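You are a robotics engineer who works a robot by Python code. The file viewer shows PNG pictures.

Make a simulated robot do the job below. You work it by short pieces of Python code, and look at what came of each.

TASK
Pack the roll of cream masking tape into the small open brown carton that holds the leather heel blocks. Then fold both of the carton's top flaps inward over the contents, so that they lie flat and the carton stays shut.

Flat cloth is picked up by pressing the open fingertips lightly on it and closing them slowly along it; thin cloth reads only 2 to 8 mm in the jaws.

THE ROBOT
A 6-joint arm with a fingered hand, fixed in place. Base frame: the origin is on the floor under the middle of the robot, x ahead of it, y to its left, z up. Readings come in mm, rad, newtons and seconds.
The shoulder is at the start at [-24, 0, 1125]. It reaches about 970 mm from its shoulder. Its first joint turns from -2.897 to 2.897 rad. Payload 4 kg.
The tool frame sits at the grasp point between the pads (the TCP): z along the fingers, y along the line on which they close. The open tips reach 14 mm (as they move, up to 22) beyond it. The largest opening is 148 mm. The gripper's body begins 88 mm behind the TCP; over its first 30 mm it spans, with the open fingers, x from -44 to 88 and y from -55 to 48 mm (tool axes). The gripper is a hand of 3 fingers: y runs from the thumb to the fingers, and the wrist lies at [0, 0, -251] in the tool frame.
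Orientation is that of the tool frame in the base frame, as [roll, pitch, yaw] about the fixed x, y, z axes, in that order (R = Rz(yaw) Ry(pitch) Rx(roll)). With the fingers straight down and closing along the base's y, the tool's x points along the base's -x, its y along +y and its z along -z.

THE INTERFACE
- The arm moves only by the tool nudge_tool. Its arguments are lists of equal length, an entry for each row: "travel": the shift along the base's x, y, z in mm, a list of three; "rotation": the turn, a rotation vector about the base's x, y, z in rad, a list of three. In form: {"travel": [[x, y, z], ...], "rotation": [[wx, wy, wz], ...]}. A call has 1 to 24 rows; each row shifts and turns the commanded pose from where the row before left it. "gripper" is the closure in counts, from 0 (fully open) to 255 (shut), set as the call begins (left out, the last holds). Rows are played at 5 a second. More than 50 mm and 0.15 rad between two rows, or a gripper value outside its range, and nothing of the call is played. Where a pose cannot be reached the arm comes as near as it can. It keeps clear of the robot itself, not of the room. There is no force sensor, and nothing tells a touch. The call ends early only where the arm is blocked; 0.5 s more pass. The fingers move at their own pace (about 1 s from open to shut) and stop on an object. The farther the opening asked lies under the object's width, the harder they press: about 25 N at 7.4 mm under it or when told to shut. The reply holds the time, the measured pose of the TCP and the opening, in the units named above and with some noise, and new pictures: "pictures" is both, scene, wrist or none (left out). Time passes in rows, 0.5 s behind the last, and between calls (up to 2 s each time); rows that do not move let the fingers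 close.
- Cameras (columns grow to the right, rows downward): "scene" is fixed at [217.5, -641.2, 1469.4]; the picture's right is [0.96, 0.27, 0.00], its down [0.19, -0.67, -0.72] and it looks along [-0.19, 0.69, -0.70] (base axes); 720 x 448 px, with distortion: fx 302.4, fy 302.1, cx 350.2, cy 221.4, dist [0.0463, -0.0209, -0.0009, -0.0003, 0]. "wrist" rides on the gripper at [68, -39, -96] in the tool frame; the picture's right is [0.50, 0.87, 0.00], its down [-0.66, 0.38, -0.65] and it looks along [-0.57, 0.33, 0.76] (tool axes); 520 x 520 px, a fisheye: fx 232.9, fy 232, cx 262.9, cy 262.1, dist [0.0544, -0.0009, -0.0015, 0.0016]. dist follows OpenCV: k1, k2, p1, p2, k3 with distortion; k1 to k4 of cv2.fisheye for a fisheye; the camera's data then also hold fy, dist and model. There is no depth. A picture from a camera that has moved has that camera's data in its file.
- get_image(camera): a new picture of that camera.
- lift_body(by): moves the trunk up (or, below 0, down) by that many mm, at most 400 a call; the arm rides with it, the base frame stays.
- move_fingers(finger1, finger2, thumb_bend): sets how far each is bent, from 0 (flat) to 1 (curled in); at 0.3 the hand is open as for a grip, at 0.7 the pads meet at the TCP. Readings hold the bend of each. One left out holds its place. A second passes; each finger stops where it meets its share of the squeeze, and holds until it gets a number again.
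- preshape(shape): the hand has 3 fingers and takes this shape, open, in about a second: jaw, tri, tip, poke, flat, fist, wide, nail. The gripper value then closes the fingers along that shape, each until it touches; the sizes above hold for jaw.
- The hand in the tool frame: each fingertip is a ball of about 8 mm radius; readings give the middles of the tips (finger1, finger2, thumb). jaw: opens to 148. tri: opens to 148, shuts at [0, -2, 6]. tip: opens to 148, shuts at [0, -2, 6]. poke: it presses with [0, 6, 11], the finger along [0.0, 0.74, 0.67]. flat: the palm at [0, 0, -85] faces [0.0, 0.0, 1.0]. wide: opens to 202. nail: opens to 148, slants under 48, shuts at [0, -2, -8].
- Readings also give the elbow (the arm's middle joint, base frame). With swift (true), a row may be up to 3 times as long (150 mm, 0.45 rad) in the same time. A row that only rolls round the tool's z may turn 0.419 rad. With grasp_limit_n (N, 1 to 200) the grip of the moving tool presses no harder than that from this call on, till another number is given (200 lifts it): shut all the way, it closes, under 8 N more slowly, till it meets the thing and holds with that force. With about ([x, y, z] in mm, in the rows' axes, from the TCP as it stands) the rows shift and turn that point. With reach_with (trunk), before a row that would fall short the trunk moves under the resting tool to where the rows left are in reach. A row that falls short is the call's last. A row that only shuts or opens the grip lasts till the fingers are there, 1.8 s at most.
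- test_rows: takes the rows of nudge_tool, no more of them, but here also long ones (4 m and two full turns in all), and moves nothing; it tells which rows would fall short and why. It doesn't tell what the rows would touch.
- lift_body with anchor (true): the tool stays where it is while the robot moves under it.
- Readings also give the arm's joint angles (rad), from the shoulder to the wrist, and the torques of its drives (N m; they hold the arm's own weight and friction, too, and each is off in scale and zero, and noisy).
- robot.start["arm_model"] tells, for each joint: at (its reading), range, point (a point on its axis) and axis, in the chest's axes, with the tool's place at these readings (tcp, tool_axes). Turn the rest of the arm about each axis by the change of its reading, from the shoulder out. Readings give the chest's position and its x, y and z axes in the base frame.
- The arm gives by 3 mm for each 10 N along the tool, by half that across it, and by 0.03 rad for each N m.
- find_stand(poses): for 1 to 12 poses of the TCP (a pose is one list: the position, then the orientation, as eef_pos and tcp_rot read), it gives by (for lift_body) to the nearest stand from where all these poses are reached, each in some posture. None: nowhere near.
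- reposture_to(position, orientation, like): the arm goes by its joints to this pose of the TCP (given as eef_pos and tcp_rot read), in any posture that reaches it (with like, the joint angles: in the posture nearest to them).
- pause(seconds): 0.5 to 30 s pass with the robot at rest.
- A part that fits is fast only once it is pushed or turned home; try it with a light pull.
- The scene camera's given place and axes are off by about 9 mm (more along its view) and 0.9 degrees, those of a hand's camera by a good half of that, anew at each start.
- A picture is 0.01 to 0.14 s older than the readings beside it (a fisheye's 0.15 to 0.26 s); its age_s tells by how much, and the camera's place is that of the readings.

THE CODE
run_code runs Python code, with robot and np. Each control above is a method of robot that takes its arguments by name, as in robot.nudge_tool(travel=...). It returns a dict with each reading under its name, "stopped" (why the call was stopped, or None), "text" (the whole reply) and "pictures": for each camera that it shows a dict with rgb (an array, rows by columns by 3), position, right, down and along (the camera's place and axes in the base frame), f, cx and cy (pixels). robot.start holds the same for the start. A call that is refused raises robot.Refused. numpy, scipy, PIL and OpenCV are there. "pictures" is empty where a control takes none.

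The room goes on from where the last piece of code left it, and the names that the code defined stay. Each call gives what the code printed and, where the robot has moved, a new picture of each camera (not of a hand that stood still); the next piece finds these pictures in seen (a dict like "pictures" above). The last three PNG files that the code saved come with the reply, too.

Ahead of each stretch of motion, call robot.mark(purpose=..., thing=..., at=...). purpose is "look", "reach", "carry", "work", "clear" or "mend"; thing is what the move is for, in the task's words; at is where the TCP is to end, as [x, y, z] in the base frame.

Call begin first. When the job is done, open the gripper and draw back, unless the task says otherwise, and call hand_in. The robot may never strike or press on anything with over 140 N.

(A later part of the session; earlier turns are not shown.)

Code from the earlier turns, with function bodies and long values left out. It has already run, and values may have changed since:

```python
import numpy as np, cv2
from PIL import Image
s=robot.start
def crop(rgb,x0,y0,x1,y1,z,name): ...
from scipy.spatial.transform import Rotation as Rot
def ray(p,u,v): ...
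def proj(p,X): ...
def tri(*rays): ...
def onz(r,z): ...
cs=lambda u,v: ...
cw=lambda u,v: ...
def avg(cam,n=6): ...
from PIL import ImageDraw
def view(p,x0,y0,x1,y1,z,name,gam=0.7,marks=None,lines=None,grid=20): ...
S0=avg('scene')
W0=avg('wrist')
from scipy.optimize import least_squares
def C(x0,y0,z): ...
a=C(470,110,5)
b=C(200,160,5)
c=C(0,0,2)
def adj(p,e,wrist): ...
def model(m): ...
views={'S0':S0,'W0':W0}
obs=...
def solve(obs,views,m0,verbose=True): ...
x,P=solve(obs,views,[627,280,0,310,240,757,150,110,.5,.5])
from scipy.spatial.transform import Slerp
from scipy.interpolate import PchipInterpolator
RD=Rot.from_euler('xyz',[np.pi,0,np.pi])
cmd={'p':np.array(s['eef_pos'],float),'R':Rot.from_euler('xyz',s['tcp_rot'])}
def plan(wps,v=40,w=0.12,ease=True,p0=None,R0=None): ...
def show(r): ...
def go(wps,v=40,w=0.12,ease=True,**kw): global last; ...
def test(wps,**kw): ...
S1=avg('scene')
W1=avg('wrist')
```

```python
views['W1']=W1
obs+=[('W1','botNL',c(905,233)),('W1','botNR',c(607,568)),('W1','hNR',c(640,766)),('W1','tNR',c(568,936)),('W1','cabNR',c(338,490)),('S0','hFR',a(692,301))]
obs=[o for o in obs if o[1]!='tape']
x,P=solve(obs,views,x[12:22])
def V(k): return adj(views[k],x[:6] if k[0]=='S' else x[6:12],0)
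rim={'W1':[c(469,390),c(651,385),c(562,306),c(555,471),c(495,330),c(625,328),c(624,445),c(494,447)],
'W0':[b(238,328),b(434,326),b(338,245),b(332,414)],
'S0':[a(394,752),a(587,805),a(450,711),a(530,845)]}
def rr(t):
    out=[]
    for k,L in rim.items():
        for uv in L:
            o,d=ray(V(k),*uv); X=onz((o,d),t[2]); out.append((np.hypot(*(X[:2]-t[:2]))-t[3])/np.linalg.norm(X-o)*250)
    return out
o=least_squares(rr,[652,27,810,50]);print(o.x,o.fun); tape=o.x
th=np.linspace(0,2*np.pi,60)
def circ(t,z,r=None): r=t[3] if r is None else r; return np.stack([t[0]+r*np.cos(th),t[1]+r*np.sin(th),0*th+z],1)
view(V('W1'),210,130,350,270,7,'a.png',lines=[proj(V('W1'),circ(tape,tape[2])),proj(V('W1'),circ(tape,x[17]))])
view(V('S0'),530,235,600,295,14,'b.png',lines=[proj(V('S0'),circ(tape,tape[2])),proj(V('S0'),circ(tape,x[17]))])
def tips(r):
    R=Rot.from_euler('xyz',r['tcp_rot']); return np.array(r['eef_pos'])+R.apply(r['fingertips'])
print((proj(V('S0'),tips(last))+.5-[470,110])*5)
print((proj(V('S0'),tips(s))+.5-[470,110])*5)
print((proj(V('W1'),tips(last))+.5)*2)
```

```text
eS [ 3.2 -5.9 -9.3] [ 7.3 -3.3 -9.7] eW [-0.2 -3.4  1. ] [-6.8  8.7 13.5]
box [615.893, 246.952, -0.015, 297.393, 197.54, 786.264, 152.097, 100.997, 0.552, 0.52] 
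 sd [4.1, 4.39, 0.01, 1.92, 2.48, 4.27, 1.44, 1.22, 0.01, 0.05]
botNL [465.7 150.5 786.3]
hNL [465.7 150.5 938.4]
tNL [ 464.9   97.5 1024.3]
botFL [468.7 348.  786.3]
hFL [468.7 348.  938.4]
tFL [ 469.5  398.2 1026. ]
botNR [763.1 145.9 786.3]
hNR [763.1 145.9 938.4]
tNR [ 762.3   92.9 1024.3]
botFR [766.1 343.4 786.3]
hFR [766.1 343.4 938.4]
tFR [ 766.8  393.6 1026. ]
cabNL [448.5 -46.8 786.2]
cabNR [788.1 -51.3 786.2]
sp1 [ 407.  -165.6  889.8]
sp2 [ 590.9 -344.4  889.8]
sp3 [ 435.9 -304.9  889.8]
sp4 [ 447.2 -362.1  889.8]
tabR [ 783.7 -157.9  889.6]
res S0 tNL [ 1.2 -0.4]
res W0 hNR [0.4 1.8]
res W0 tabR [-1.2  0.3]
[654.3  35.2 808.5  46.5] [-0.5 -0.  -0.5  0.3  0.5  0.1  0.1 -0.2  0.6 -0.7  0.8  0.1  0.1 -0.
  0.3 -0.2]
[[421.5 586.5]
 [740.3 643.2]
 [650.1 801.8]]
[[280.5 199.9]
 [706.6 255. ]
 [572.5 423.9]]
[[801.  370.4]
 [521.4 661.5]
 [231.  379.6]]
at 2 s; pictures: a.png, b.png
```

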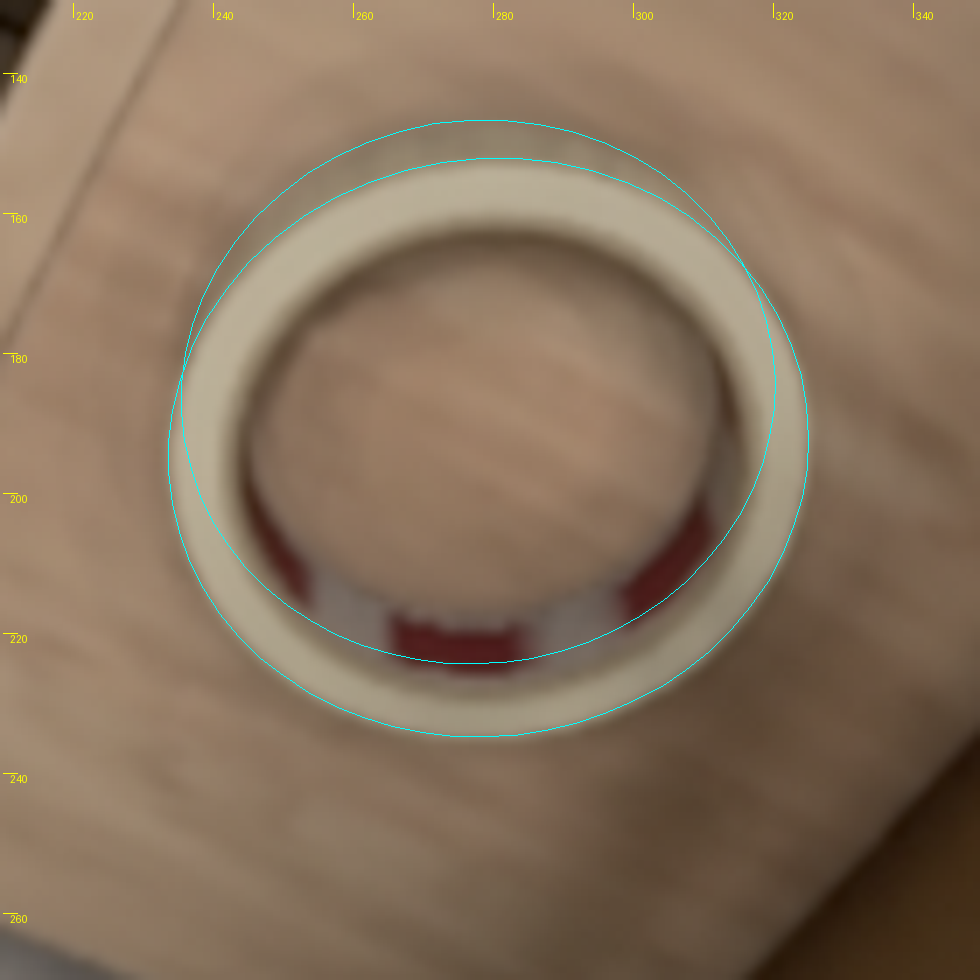

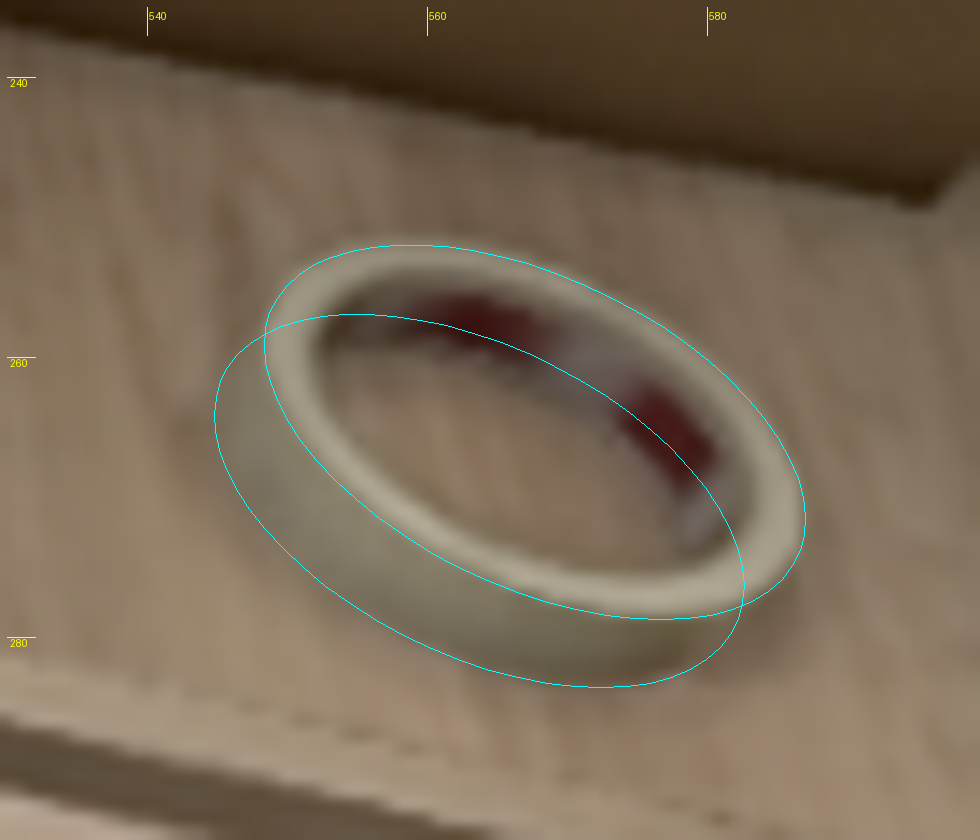

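```python
r1=last
known=[('S0',tips(s)[0],a(290,180),1.0),('S0',tips(s)[2],a(592,408),1.2),('S0',tips(r1)[0],a(428,574),1.),('S0',tips(r1)[2],a(668,795),1.2),
('W1',tips(r1)[0],c(812,382),3),('W1',tips(r1)[1],c(516,681),2),('W1',tips(r1)[2],c(214,386),3)]
def solve(obs,views,m0,verbose=True):
    free=sorted({n for _,n,_ in obs}-set(model(m0)))
    X0=[tri(*[ray(views[v],*uv) for v,k,uv in obs if k==n])[0] for n in free]
    def unpack(x):
        P=model(x[12:22]); P.update({n:x[22+3*i:25+3*i] for i,n in enumerate(free)}); return P
    def res(x):
        P=unpack(x); V={k:adj(p,x[:6] if k[0]=='S' else x[6:12],0) for k,p in views.items()}
        r=[(proj(V[v],P[n])[0]-uv)/0.7 for v,n,uv in obs]
        r+=[(proj(V[v],X)[0]-uv)/sd for v,X,uv,sd in known]
        r+=[x[:3]/[5,5,8],x[3:6]/0.01,x[6:9]/3.5,x[9:12]/0.007]
        r+=[np.array([P[n][2]-x[17] for n in P if n.startswith('cab')])/1.]
        tz=np.array([P[n][2] for n in P if n.startswith(('sp','tab'))]); r+=[(tz-tz.mean())/.5]
        return np.concatenate(r)
    o=least_squares(res,np.concatenate([np.zeros(12),m0,np.ravel(X0)]),x_scale='jac',loss='soft_l1',f_scale=1.5)
    x=o.x;P=unpack(x); sd=np.sqrt(np.diag(np.linalg.inv(o.jac.T@o.jac)))
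    if verbose:
        print('eS',x[:3],x[3:6]*1000,'eW',x[6:9],x[9:12]*1000)
        print('box',np.round(x[12:22],3).tolist(),'\n sd',np.round(sd[12:22],2).tolist())
        for n in P: print(n,P[n])
        for (v,n,uv),r in zip(obs,o.fun[:2*len(obs)].reshape(-1,2)*.7):
            if np.hypot(*r)>1.2: print('res',v,n,r)
        print('known',o.fun[2*len(obs):2*len(obs)+2*len(known)])
    return x,P
x,P=solve(obs,views,x[12:22])
o=least_squares(rr,[652,27,810,50]);print(o.x,o.fun); tape=o.x
view(avg('scene'),590,110,720,240,8,'a.png')
```

```text
eS [ 3.5 -1.9 -2.1] [ 6.1 -3.3 -9.8] eW [ 1.  -8.1  6.9] [-5.7  8.9 12.7]
box [615.09, 247.543, -0.015, 297.082, 196.989, 778.649, 151.97, 100.879, 0.552, 0.528] 
 sd [1.66, 2.3, 0.01, 1.71, 2.41, 2.14, 1.34, 1.17, 0.01, 0.05]
botNL [465.1 151.3 778.6]
hNL [465.1 151.3 930.6]
tNL [ 464.3   98.4 1016.5]
botFL [468.  348.2 778.6]
hFL [468.  348.2 930.6]
tFL [ 468.8  399.1 1017.8]
botNR [762.1 146.8 778.6]
hNR [762.1 146.8 930.6]
tNR [ 761.4   94.  1016.5]
botFR [765.1 343.8 778.6]
hFR [765.1 343.8 930.6]
tFR [ 765.8  394.6 1017.8]
cabNL [447.9 -46.  778.6]
cabNR [787.5 -50.2 778.6]
sp1 [ 406.5 -164.6  882.7]
sp2 [ 590.1 -343.   882.8]
sp3 [ 435.4 -303.8  882.8]
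sp4 [ 446.7 -360.9  882.7]
tabR [ 782.5 -156.9  882.6]
res S0 tNL [ 1.2 -0.5]
res W0 hNR [0.4 1.9]
res W0 tabR [-1.3  0.3]
known [ 0.3  0.6 -0.4 -0.1  0.5  0.6 -0.9 -0.2  0.   0.   0.6 -0.8 -0.4  1.1]
[654.   36.4 800.3  46.6] [-0.5 -0.  -0.5  0.3  0.4  0.1  0.1 -0.2  0.6 -0.7  0.9 -0.   0.1 -0.1
  0.3 -0.3]
at 2 s; pictures: a.png
```

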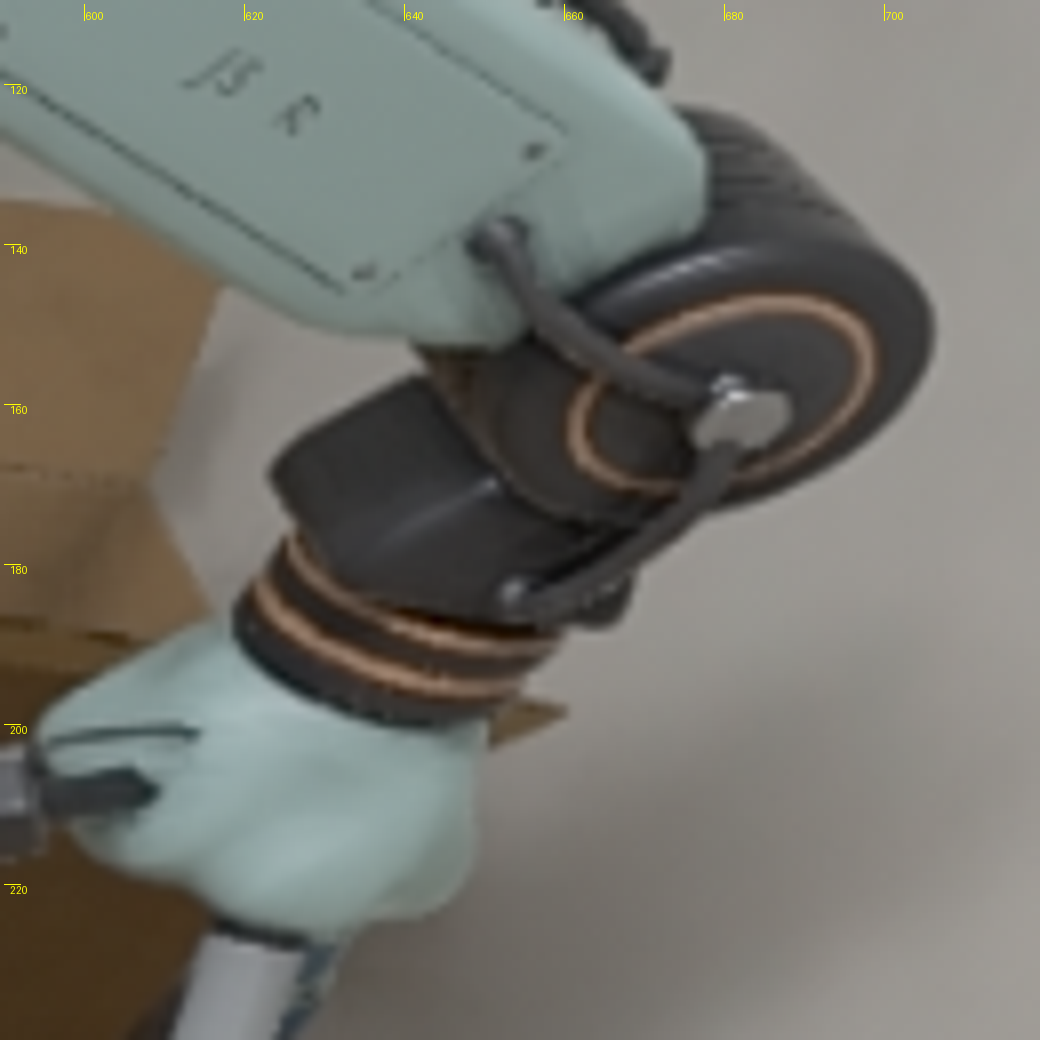

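```python
robot.mark(purpose='reach',thing='roll of cream masking tape',at=[654,36,807])
r=go([((652,27,860),RD),((654,36,807),RD)],v=30)
r=robot.nudge_tool(travel=[[0,0,0]],rotation=[[0,0,0]],gripper=255,grasp_limit_n=15);last=r;show(r);print(r['fingertips'])
W2=avg('wrist',3);S2=avg('scene',3)
view(S2,510,200,640,310,8,'a.png')
```

```text
stopped None t 3.9 pos [654.7, 36.6, 806.1] rot [-3.141, 0.0, 3.14] gap 148.0 bend [0.3, 0.3, 0.3]
  cmd [654.  36. 807.] err [ 0.7  0.6 -0.9] roterr(mrad) [-0.6  0.  -1.6]
  q [-0.054, 1.115, 0.0, 0.885, -0.009, 1.011, -1.511] tau [-0.17, -25.14, 0.59, -6.42, -0.16, -0.08, 0.0] elbow [339.9, 19.4, 1207.9] chest [-53.6, 0.1, 1129.0]
stopped None t 7.5 pos [654.7, 36.6, 806.1] rot [-3.141, 0.0, -3.141] gap 86.2 bend [0.5, 0.5, 0.43]
  cmd [654.  36. 807.] err [ 0.7  0.6 -0.9] roterr(mrad) [-0.6 -0.   0.6]
  q [-0.054, 1.114, 0.0, 0.887, -0.009, 1.009, -1.511] tau [-0.15, -24.23, 0.31, -6.46, -0.12, -0.03, -0.03] elbow [340.6, 20.4, 1208.0] chest [-53.6, 0.1, 1129.0]
[[38.6, 23.2, 6.2], [-38.3, 23.0, 4.9], [0.4, -59.4, 6.7]]
at 8 s; pictures: scene, wrist, a.png
```

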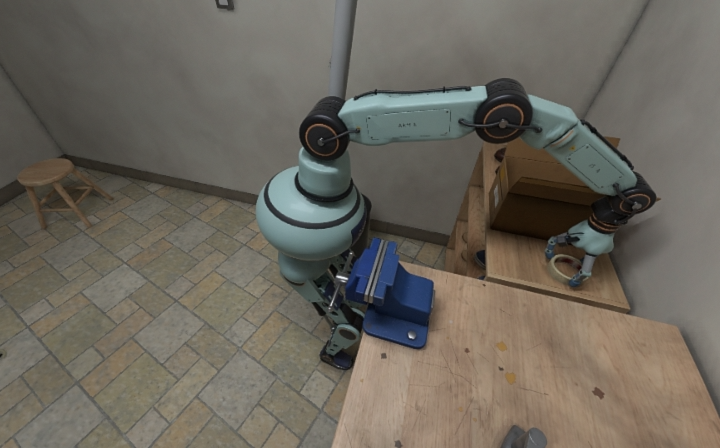

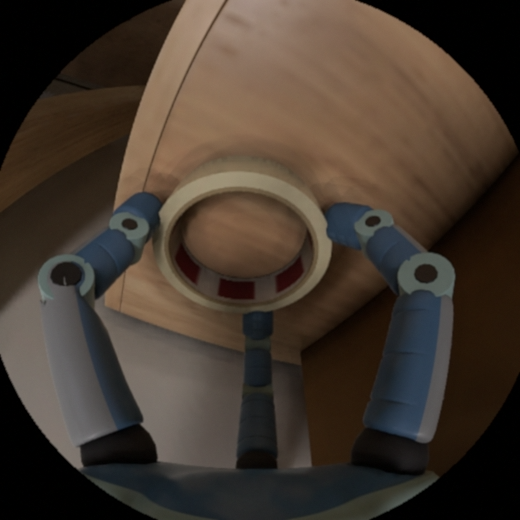

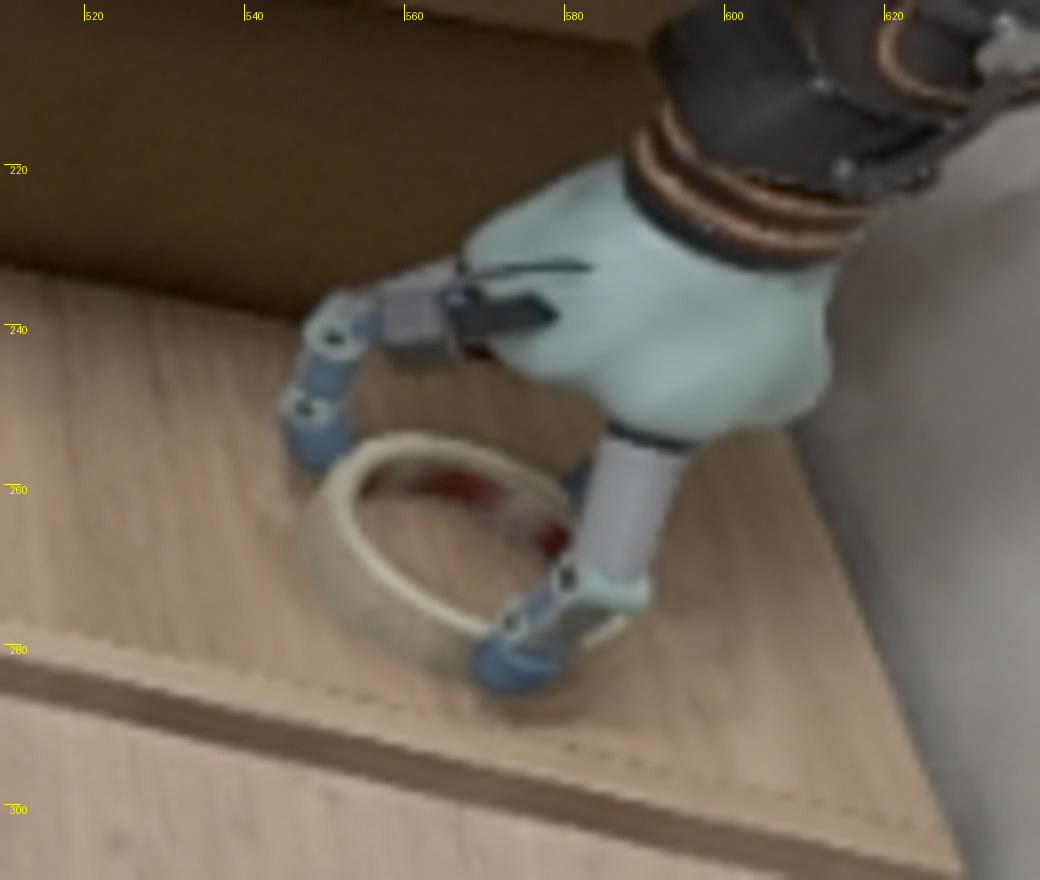

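```python
r2=last
views['W2']=W2;views['S2']=S2
view(V('W2'),100,130,400,370,3.6,'a.png',marks=proj(V('W2'),tips(r2)))
view(V('W2'),0,0,520,520,2,'c.png')
view(V('S2'),530,230,600,295,14,'b.png',marks=proj(V('S2'),tips(r2)))
```

```text
at 8 s; pictures: a.png, c.png, b.png
```

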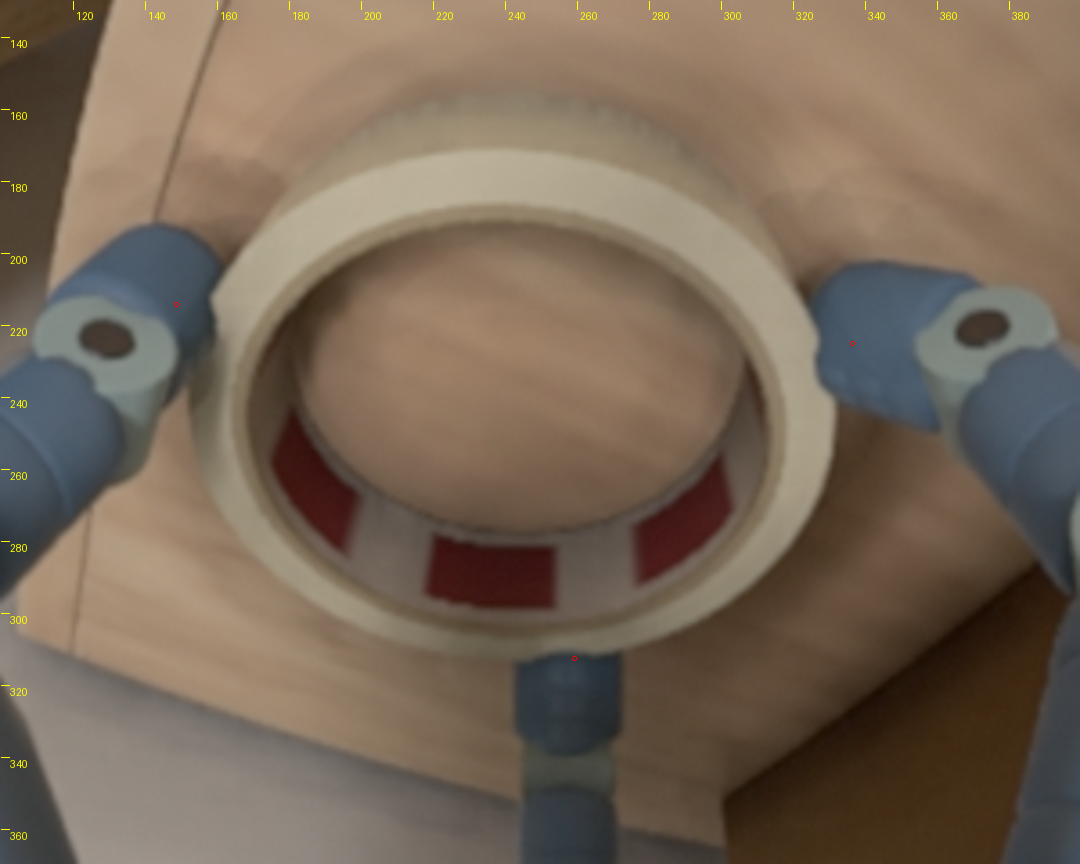

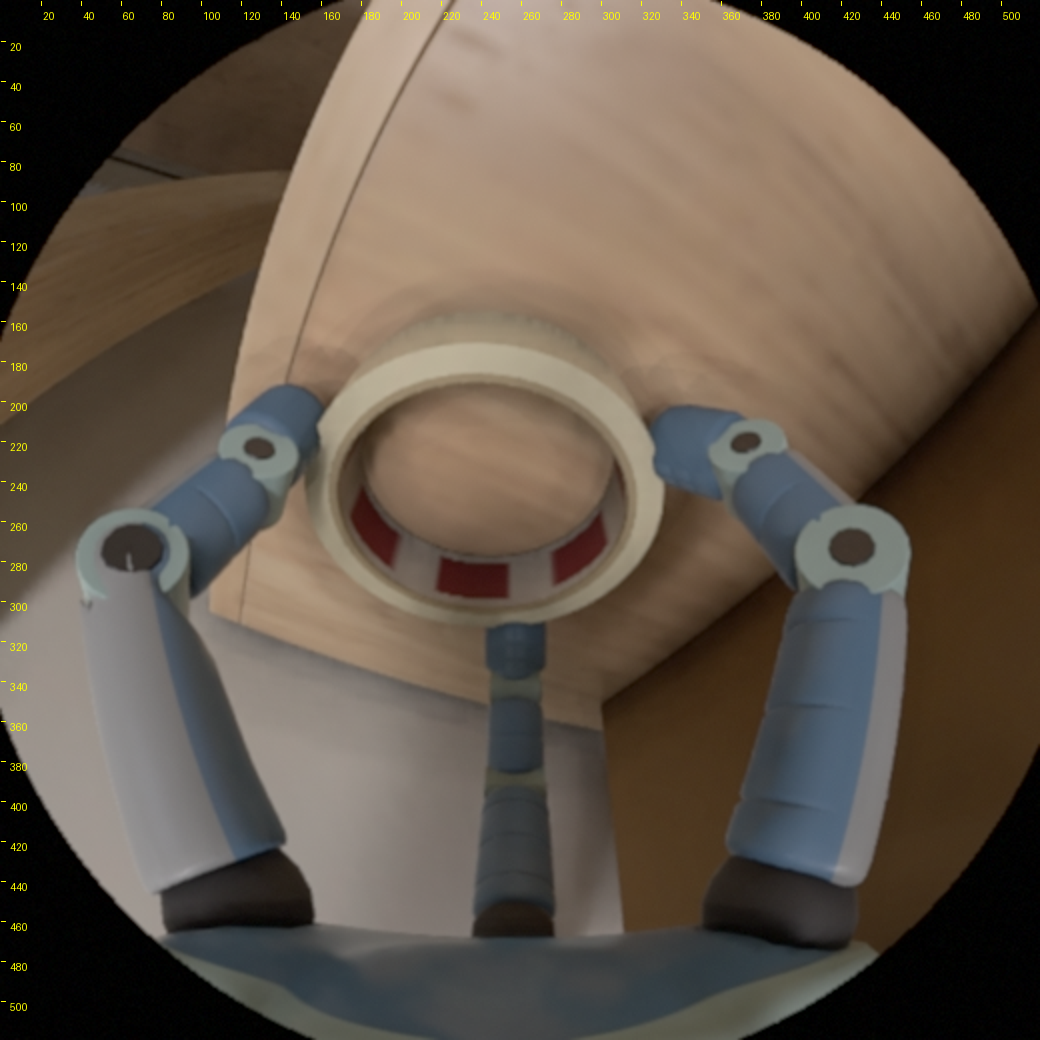

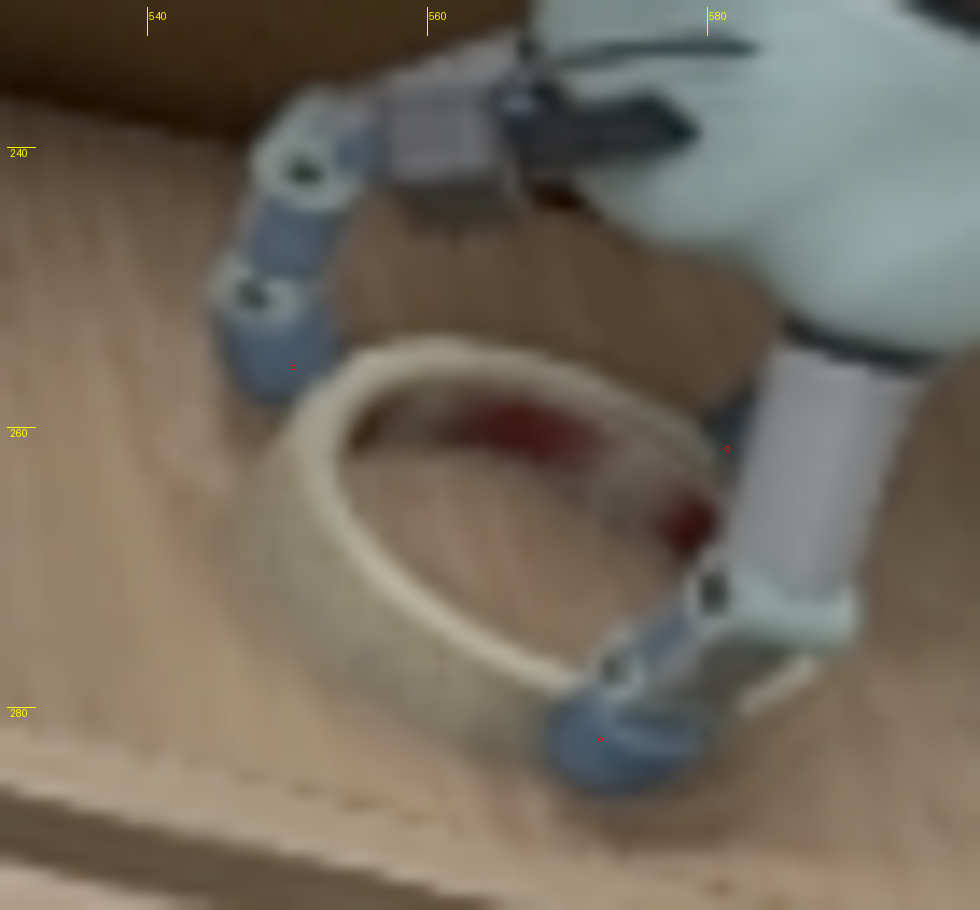

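```python
e=C(100,130,3.6)
obs+=[('W2','botNR',c(602,703)),('W2','cabNR',c(210,609)),('W2','botNL',c(1038,303))]
x,P=solve(obs,views,x[12:22])
o=least_squares(rr,[652,27,810,50]);print(o.x); tape=o.x
rim2=[e(490,149),e(280,215),e(700,195),e(835,420),e(760,575),e(640,643),e(480,658),e(300,598),e(190,420),e(790,280)]
def r2f(t):
    return [np.hypot(*(onz(ray(V('W2'),*uv),t[2])[:2]-t[:2]))-tape[3] for uv in rim2]
o=least_squares(r2f,[654,27,800]);print(o.x,o.fun); t2=np.append(o.x,tape[3])
print(tips(r2), np.hypot(*(tips(r2)[:,:2]-t2[:2]).T))
view(V('W2'),100,130,400,370,3.6,'a.png',marks=proj(V('W2'),tips(r2)),lines=[proj(V('W2'),circ(t2,t2[2])),proj(V('W2'),circ(t2,x[17]))])
```

```text
eS [ 0.5 -1.  -3.6] [ 9.7 -1.1 -6.4] eW [ 0.9 -8.6  7. ] [-7.8 10.8 17.4]
box [618.367, 252.815, -0.021, 298.857, 197.946, 775.366, 153.704, 103.141, 0.568, 0.555] 
 sd [1.86, 2.68, 0.01, 1.59, 2.61, 1.84, 1.11, 1.3, 0.01, 0.05]
botNL [466.9 157.  775.4]
hNL [466.9 157.  929.1]
tNL [ 465.7  101.5 1016. ]
botFL [471.  354.9 775.4]
hFL [471.  354.9 929.1]
tFL [ 472.2  409.2 1016.7]
botNR [765.7 150.7 775.4]
hNR [765.7 150.7 929.1]
tNR [ 764.5   95.3 1016. ]
botFR [769.8 348.6 775.4]
hFR [769.8 348.6 929.1]
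tFR [ 771.   402.9 1016.7]
cabNL [448.  -43.3 775.4]
cabNR [788.  -51.3 775.8]
sp1 [ 406.  -163.1  879.7]
sp2 [ 590.1 -343.   879.6]
sp3 [ 434.7 -303.   879.7]
sp4 [ 445.8 -360.4  879.6]
tabR [ 784.6 -156.5  879.5]
res S0 tNL [ 1.3 -0.6]
res W0 hNR [0.7 2.2]
res W0 tNL [-0.5  1.3]
res W0 tFR [1.2 0.5]
res W0 tabR [-1.4  0.3]
res W1 botNL [-0.2  2.6]
res W1 cabNR [-1.  -1.4]
res W2 cabNR [1.1 0.6]
res W2 botNL [ 22.4 -29.4]
known [ 0.1  1.  -0.5 -0.2  0.3  0.7 -0.9 -0.5 -0.1 -0.   0.6 -0.7 -0.6  1.4]
[654.   37.3 799.8  46.7]
[655.7  28.2 802.3] [-0.4 -0.   0.5 -0.  -0.2 -0.1 -0.3  0.8 -0.4  0.1]
[[616.1  59.8 799.9]
 [693.   59.6 801.2]
 [654.3 -22.8 799.4]] [50.6 48.8 51.1]
at 8 s; pictures: a.png
```

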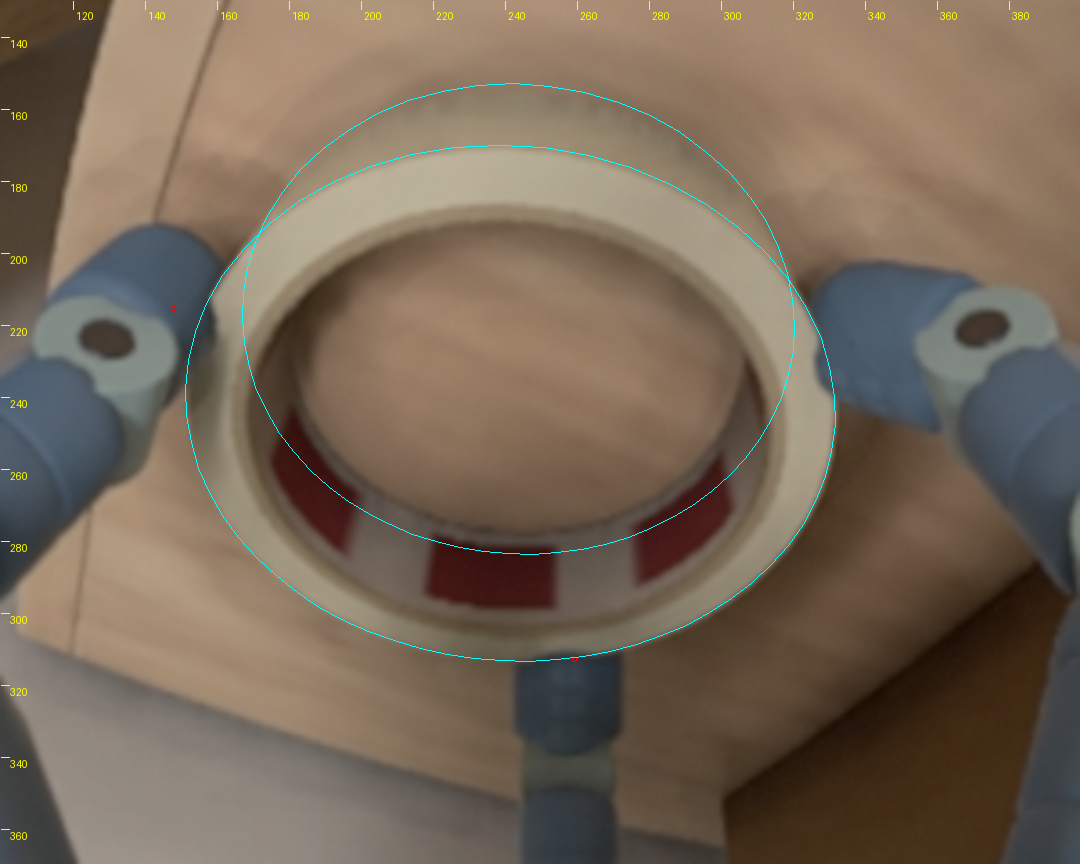

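```python
obs=[o for o in obs if not(o[0]=='W2' and o[1]=='botNL')]
x,P=solve(obs,views,x[12:22],verbose=False); print(x[12:22])
robot.mark(purpose='mend',thing='roll of cream masking tape',at=[655,31,797])
r=robot.nudge_tool(travel=[[0,0,0],[0,0,0],[.5,-2.5,-5],[.5,-2.5,-5]],rotation=[[0,0,0]]*4,gripper=55); cmd['p']=cmd['p']+[1,-5,-10]; show(r);print(r['fingertips'])
r=robot.nudge_tool(travel=[[0,0,0]],rotation=[[0,0,0]],gripper=255,grasp_limit_n=15);last=r;show(r);print(r['fingertips'])
views['W3']=avg('wrist',3)
view(V('W3'),100,130,400,370,3.6,'a.png',marks=proj(V('W3'),tips(r)))
```

```text
[614.2 247.2  -0.  297.1 196.1 778.2 152.1 101.1   0.6   0.5]
stopped None t 9.7 pos [655.8, 32.1, 797.1] rot [-3.141, 0.0, -3.141] gap 115.2 bend [0.39, 0.39, 0.39]
  cmd [655.  31. 797.] err [0.8 1.1 0.1] roterr(mrad) [-0.6 -0.   0.6]
  q [-0.047, 1.134, 0.0, 0.869, -0.007, 1.005, -1.52] tau [0.34, -24.63, 0.68, -6.21, -0.13, -0.06, -0.04] elbow [342.9, 16.9, 1201.4] chest [-53.6, 0.1, 1129.0]
[[57.2, 32.8, 6.6], [-57.4, 33.5, 5.7], [-0.6, -66.1, 6.3]]
stopped None t 11.8 pos [655.9, 32.0, 796.9] rot [-3.141, 0.0, -3.141] gap 86.5 bend [0.49, 0.5, 0.44]
  cmd [655.  31. 797.] err [ 0.9  1.  -0.1] roterr(mrad) [-0.6 -0.   0.6]
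  q [-0.047, 1.134, 0.0, 0.871, -0.007, 1.004, -1.52] tau [0.31, -24.93, 0.43, -6.8, -0.18, 0.01, -0.04] elbow [342.9, 16.9, 1201.4] chest [-53.6, 0.1, 1129.0]
[[41.0, 23.3, 6.6], [-39.1, 23.3, 5.9], [-0.7, -56.8, 6.7]]
at 12 s; pictures: scene, wrist, a.png
```

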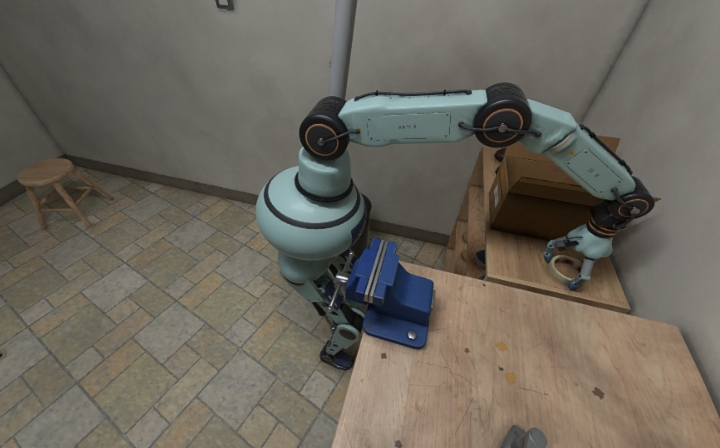

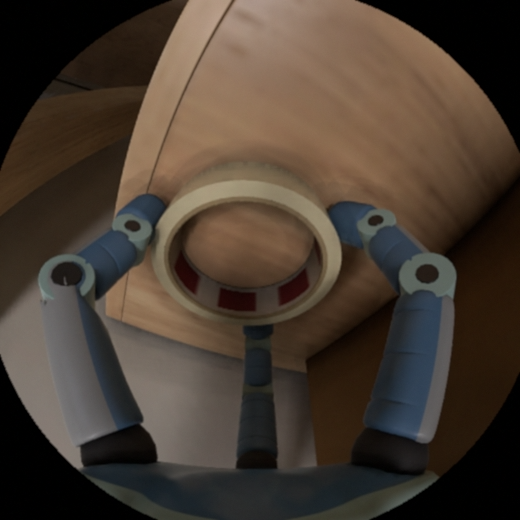

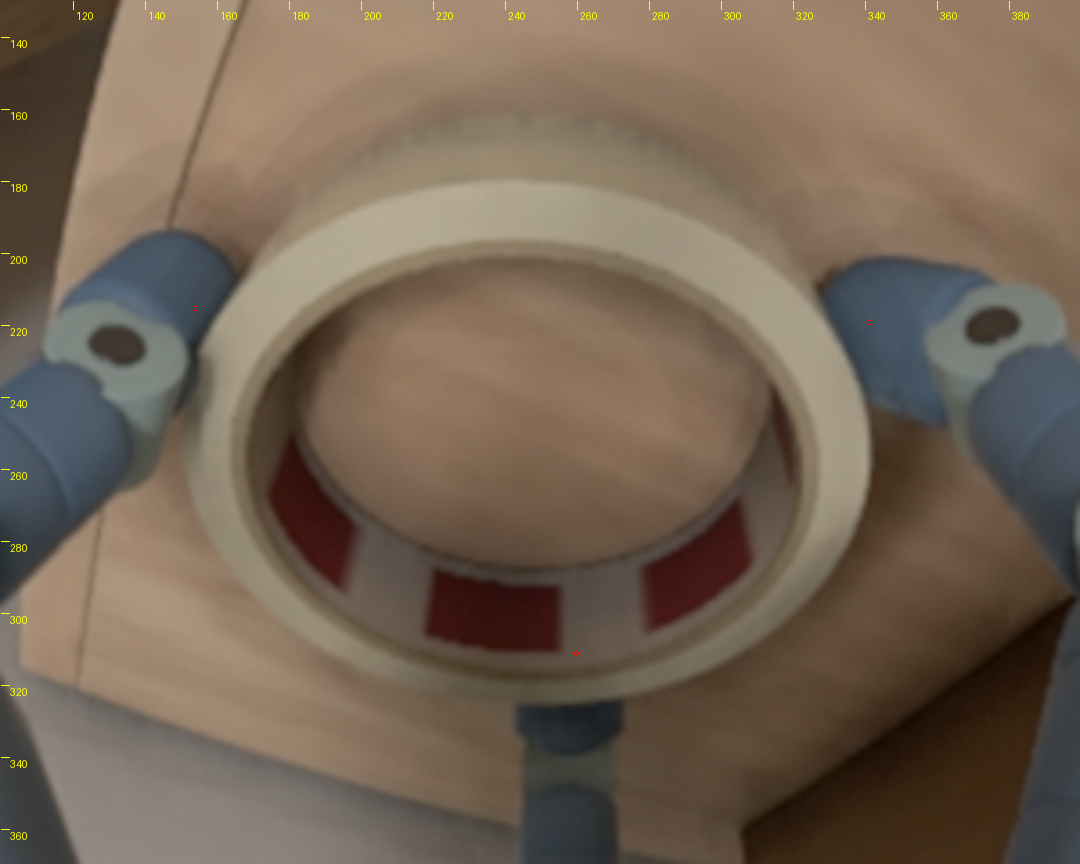

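```python
robot.mark(purpose='carry',thing='roll of cream masking tape',at=[600,245,1040])
r=go([((650,15,870),RD),((628,15,1025),RD),((615,90,1078),RD),((603,200,1070),RD),((600,243,1035),RD)],v=42)
r4=r;views['W4']=avg('wrist',5);views['S4']=avg('scene',3)
view(V('W4'),0,0,520,520,2,'c.png')
```

```text
stopped None t 14.8 pos [599.5, 244.0, 1034.4] rot [-3.139, 0.0, -3.141] gap 86.4 bend [0.49, 0.5, 0.44]
  cmd [ 600.  243. 1035.] err [-0.5  1.  -0.6] roterr(mrad) [-2.6 -0.   0.6]
  q [-0.387, 0.815, 0.0, 0.833, -0.052, 1.372, -1.176] tau [-0.66, -22.2, 0.24, -7.44, -0.04, 0.07, -0.07] elbow [281.2, 113.3, 1316.1] chest [-53.6, 0.1, 1129.0]
at 15 s; pictures: scene, wrist, c.png
```

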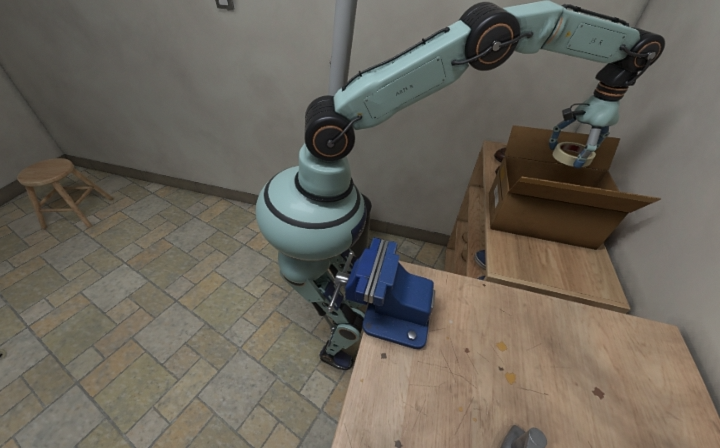

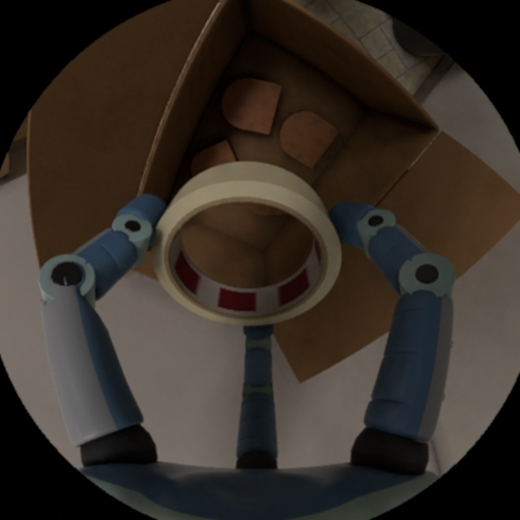

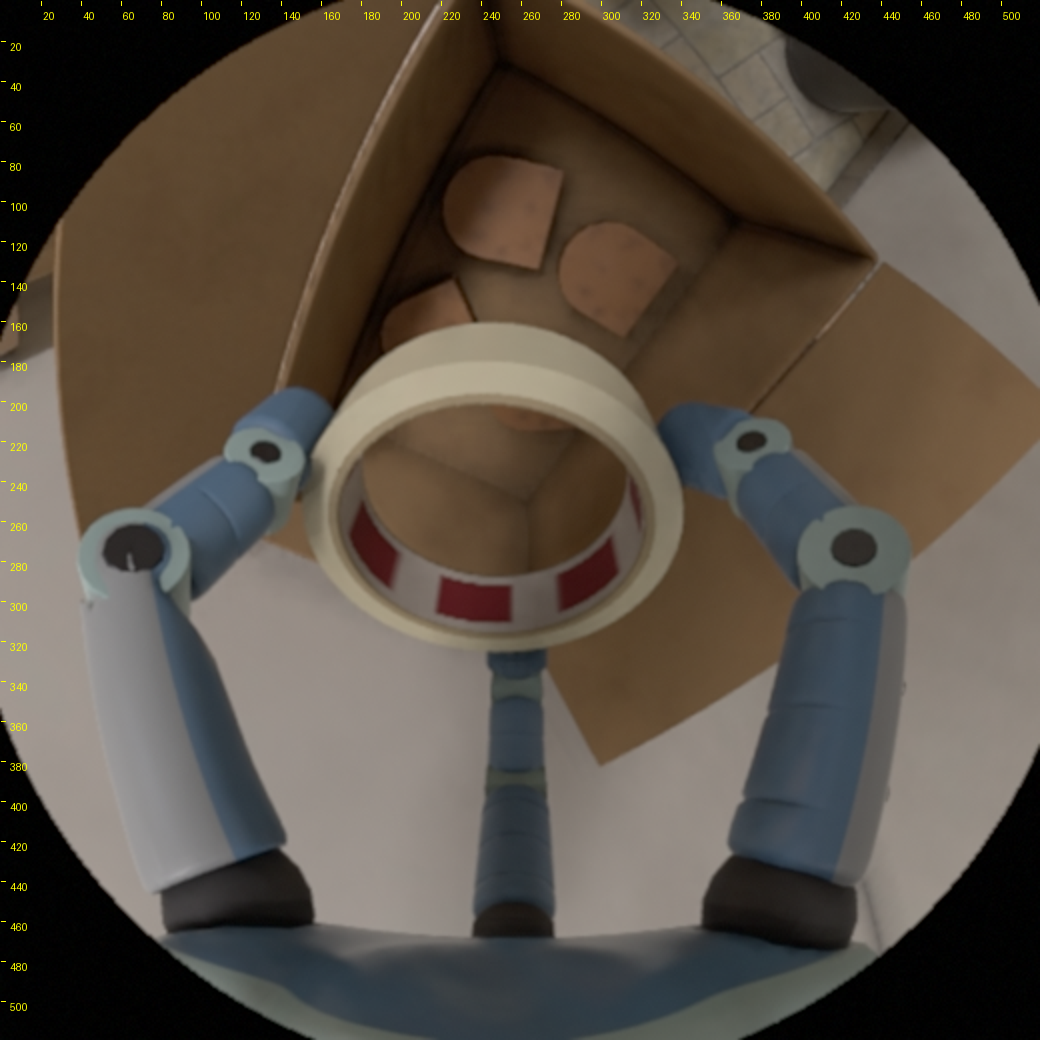

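```python
obs+=[('W4','hFL',c(880,261)),('W4','tFR',c(601,766))]
x,P=solve(obs,views,x[12:22])
def ortho(p,z,name,x0=430,x1=810,y0=110,y1=390,k=2.7,gam=.6,circs=[]):
    xs=np.arange(x0,x1,1/k);ys=np.arange(y1,y0,-1/k);X,Y=np.meshgrid(xs,ys)
    uv=proj(p,np.stack([X.ravel(),Y.ravel(),0*X.ravel()+z],1)).astype(np.float32).reshape(*X.shape,2)
    a_=cv2.remap(p['rgb'].astype(np.float32),uv[...,0],uv[...,1],cv2.INTER_CUBIC)
    im=Image.fromarray((255*(np.clip(a_,0,255)/255)**gam).astype(np.uint8));d=ImageDraw.Draw(im)
    T=lambda X,Y:((X-x0)*k,(y1-Y)*k)
    for gx in range(x0//50*50+50,x1,50):
        for gy in range(y0//50*50+50,y1,50):
            u,v=T(gx,gy);d.line([u-3,v,u+3,v],fill='yellow');d.line([u,v-3,u,v+3],fill='yellow')
        d.text((T(gx,0)[0],2),str(gx),fill='yellow')
    for gy in range(y0//50*50+50,y1,50): d.text((2,T(0,gy)[1]),str(gy),fill='yellow')
    d.line([T(*P[n][:2]) for n in ['botNL','botNR','botFR','botFL','botNL']],fill='cyan')
    for cx_,cy_,r_ in circs: d.ellipse([*T(cx_-r_,cy_+r_),*T(cx_+r_,cy_-r_)],outline='red')
    im.save(name)
ortho(V('W4'),800,'a.png');ortho(V('W0'),800,'b.png')
view(V('W4'),170,20,380,270,4,'c.png',gam=.5)
for n,uv in {'NL':c(500,62),'FL':c(735,222),'FR':c(528,502)}.items(): print(n,onz(ray(V('W4'),*uv),782))
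```

```text
eS [ 6.3 -0.8 -7. ] [  2.7  -9.6 -16.7] eW [ 0.8 -7.9  6.9] [-4.7 11.5  2.4]
box [611.895, 247.068, -0.003, 297.877, 196.871, 778.234, 152.418, 100.138, 0.547, 0.541] 
 sd [1.37, 1.41, 0.0, 1.38, 1.27, 1.66, 0.99, 0.92, 0.01, 0.02]
botNL [462.6 149.1 778.2]
hNL [462.6 149.1 930.7]
tNL [ 462.5   97.  1016.2]
botFL [463.3 346.  778.2]
hFL [463.3 346.  930.7]
tFL [ 463.4  397.5 1016.5]
botNR [760.5 148.2 778.2]
hNR [760.5 148.2 930.7]
tNR [ 760.4   96.  1016.2]
botFR [761.1 345.  778.2]
hFR [761.1 345.  930.7]
tFR [ 761.3  396.6 1016.5]
cabNL [448.  -48.  778.2]
cabNR [787.6 -50.2 778.3]
sp1 [ 407.5 -166.6  882.6]
sp2 [ 593.5 -343.8  882.7]
sp3 [ 437.9 -305.9  882.7]
sp4 [ 449.7 -363.1  882.6]
tabR [ 784.6 -155.4  882.5]
res S0 tNL [ 1.3 -0.4]
res W0 hNR [0.2 2.1]
res W0 tabR [-1.4  0.3]
res W1 botNL [ 1.7 -1.1]
res W1 cabNR [-0.5 -1.4]
known [ 0.6  0.4 -1.  -0.1  1.   0.6 -1.1 -0.2  0.1  0.5 -0.  -0.8 -0.2  0.5]
NL [467.8 153.3 782. ]
FL [469.6 340.7 782. ]
FR [758.2 343.4 782. ]
at 15 s; pictures: a.png, b.png, c.png
```

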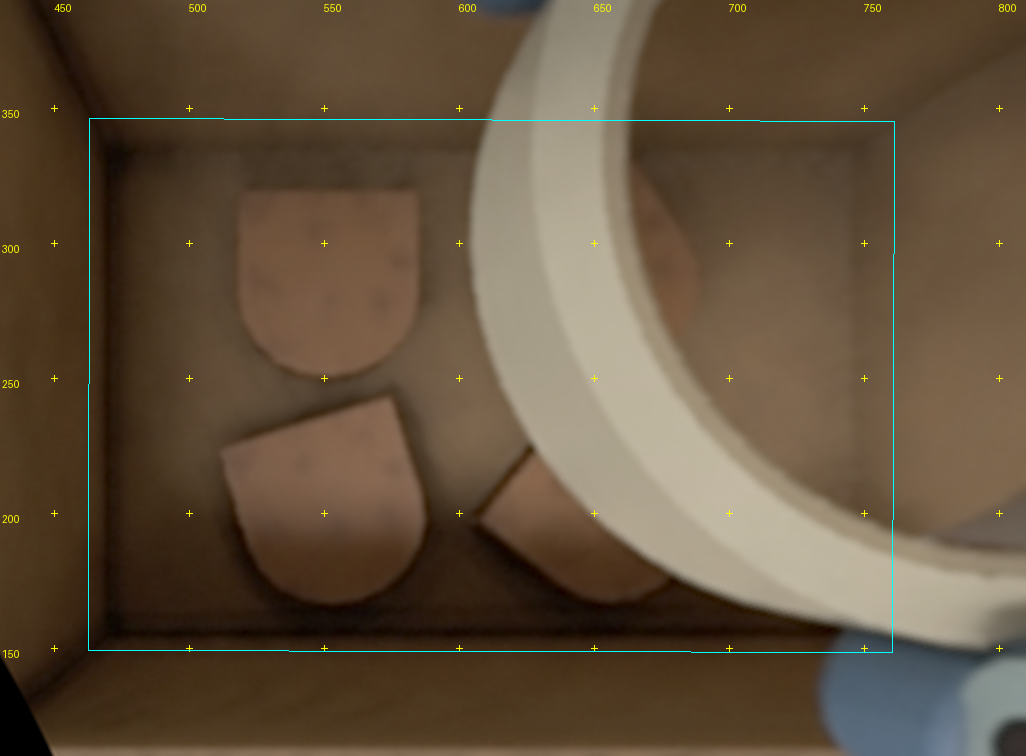

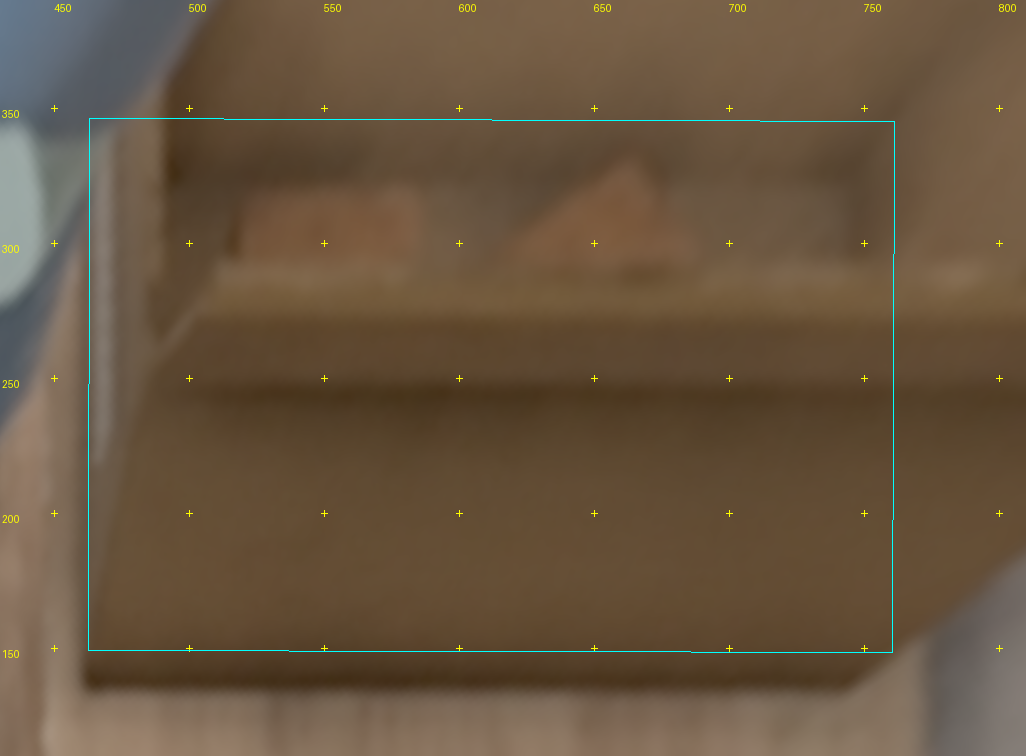

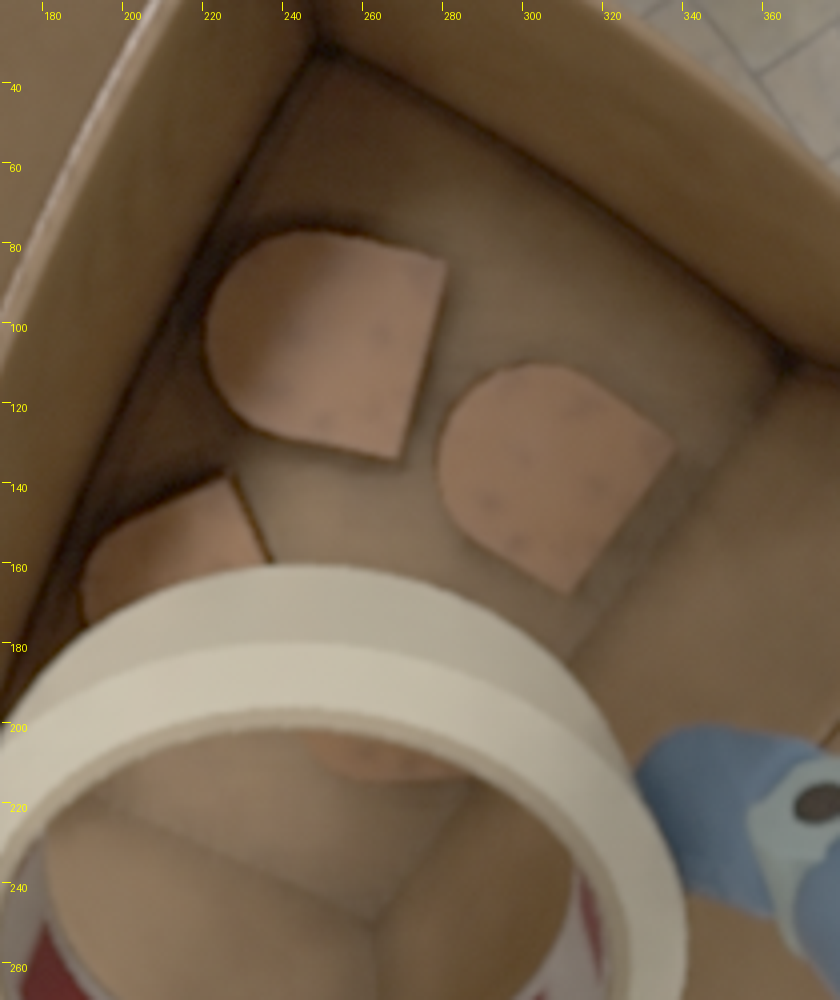

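```python
robot.mark(purpose='carry',thing='roll of cream masking tape',at=[601,251,819])
r=go([((601,251,860),RD)],v=40)
r5=r;views['W5']=avg('wrist',5)
view(V('W5'),0,0,520,520,2,'c.png',gam=.55)
ortho(V('W5'),800,'a.png',gam=.5)
```

```text
stopped None t 16.4 pos [602.0, 250.9, 859.1] rot [-3.141, 0.0, 3.14] gap 86.3 bend [0.49, 0.5, 0.44]
  cmd [601. 251. 860.] err [ 1.  -0.1 -0.9] roterr(mrad) [-0.6  0.  -1.6]
  q [-0.384, 1.016, 0.0, 0.946, -0.058, 1.058, -1.161] tau [-1.08, -24.36, 0.59, -6.26, -0.1, -0.01, -0.05] elbow [307.3, 126.6, 1245.7] chest [-53.6, 0.1, 1129.0]
at 16 s; pictures: scene, wrist, c.png, a.png
```

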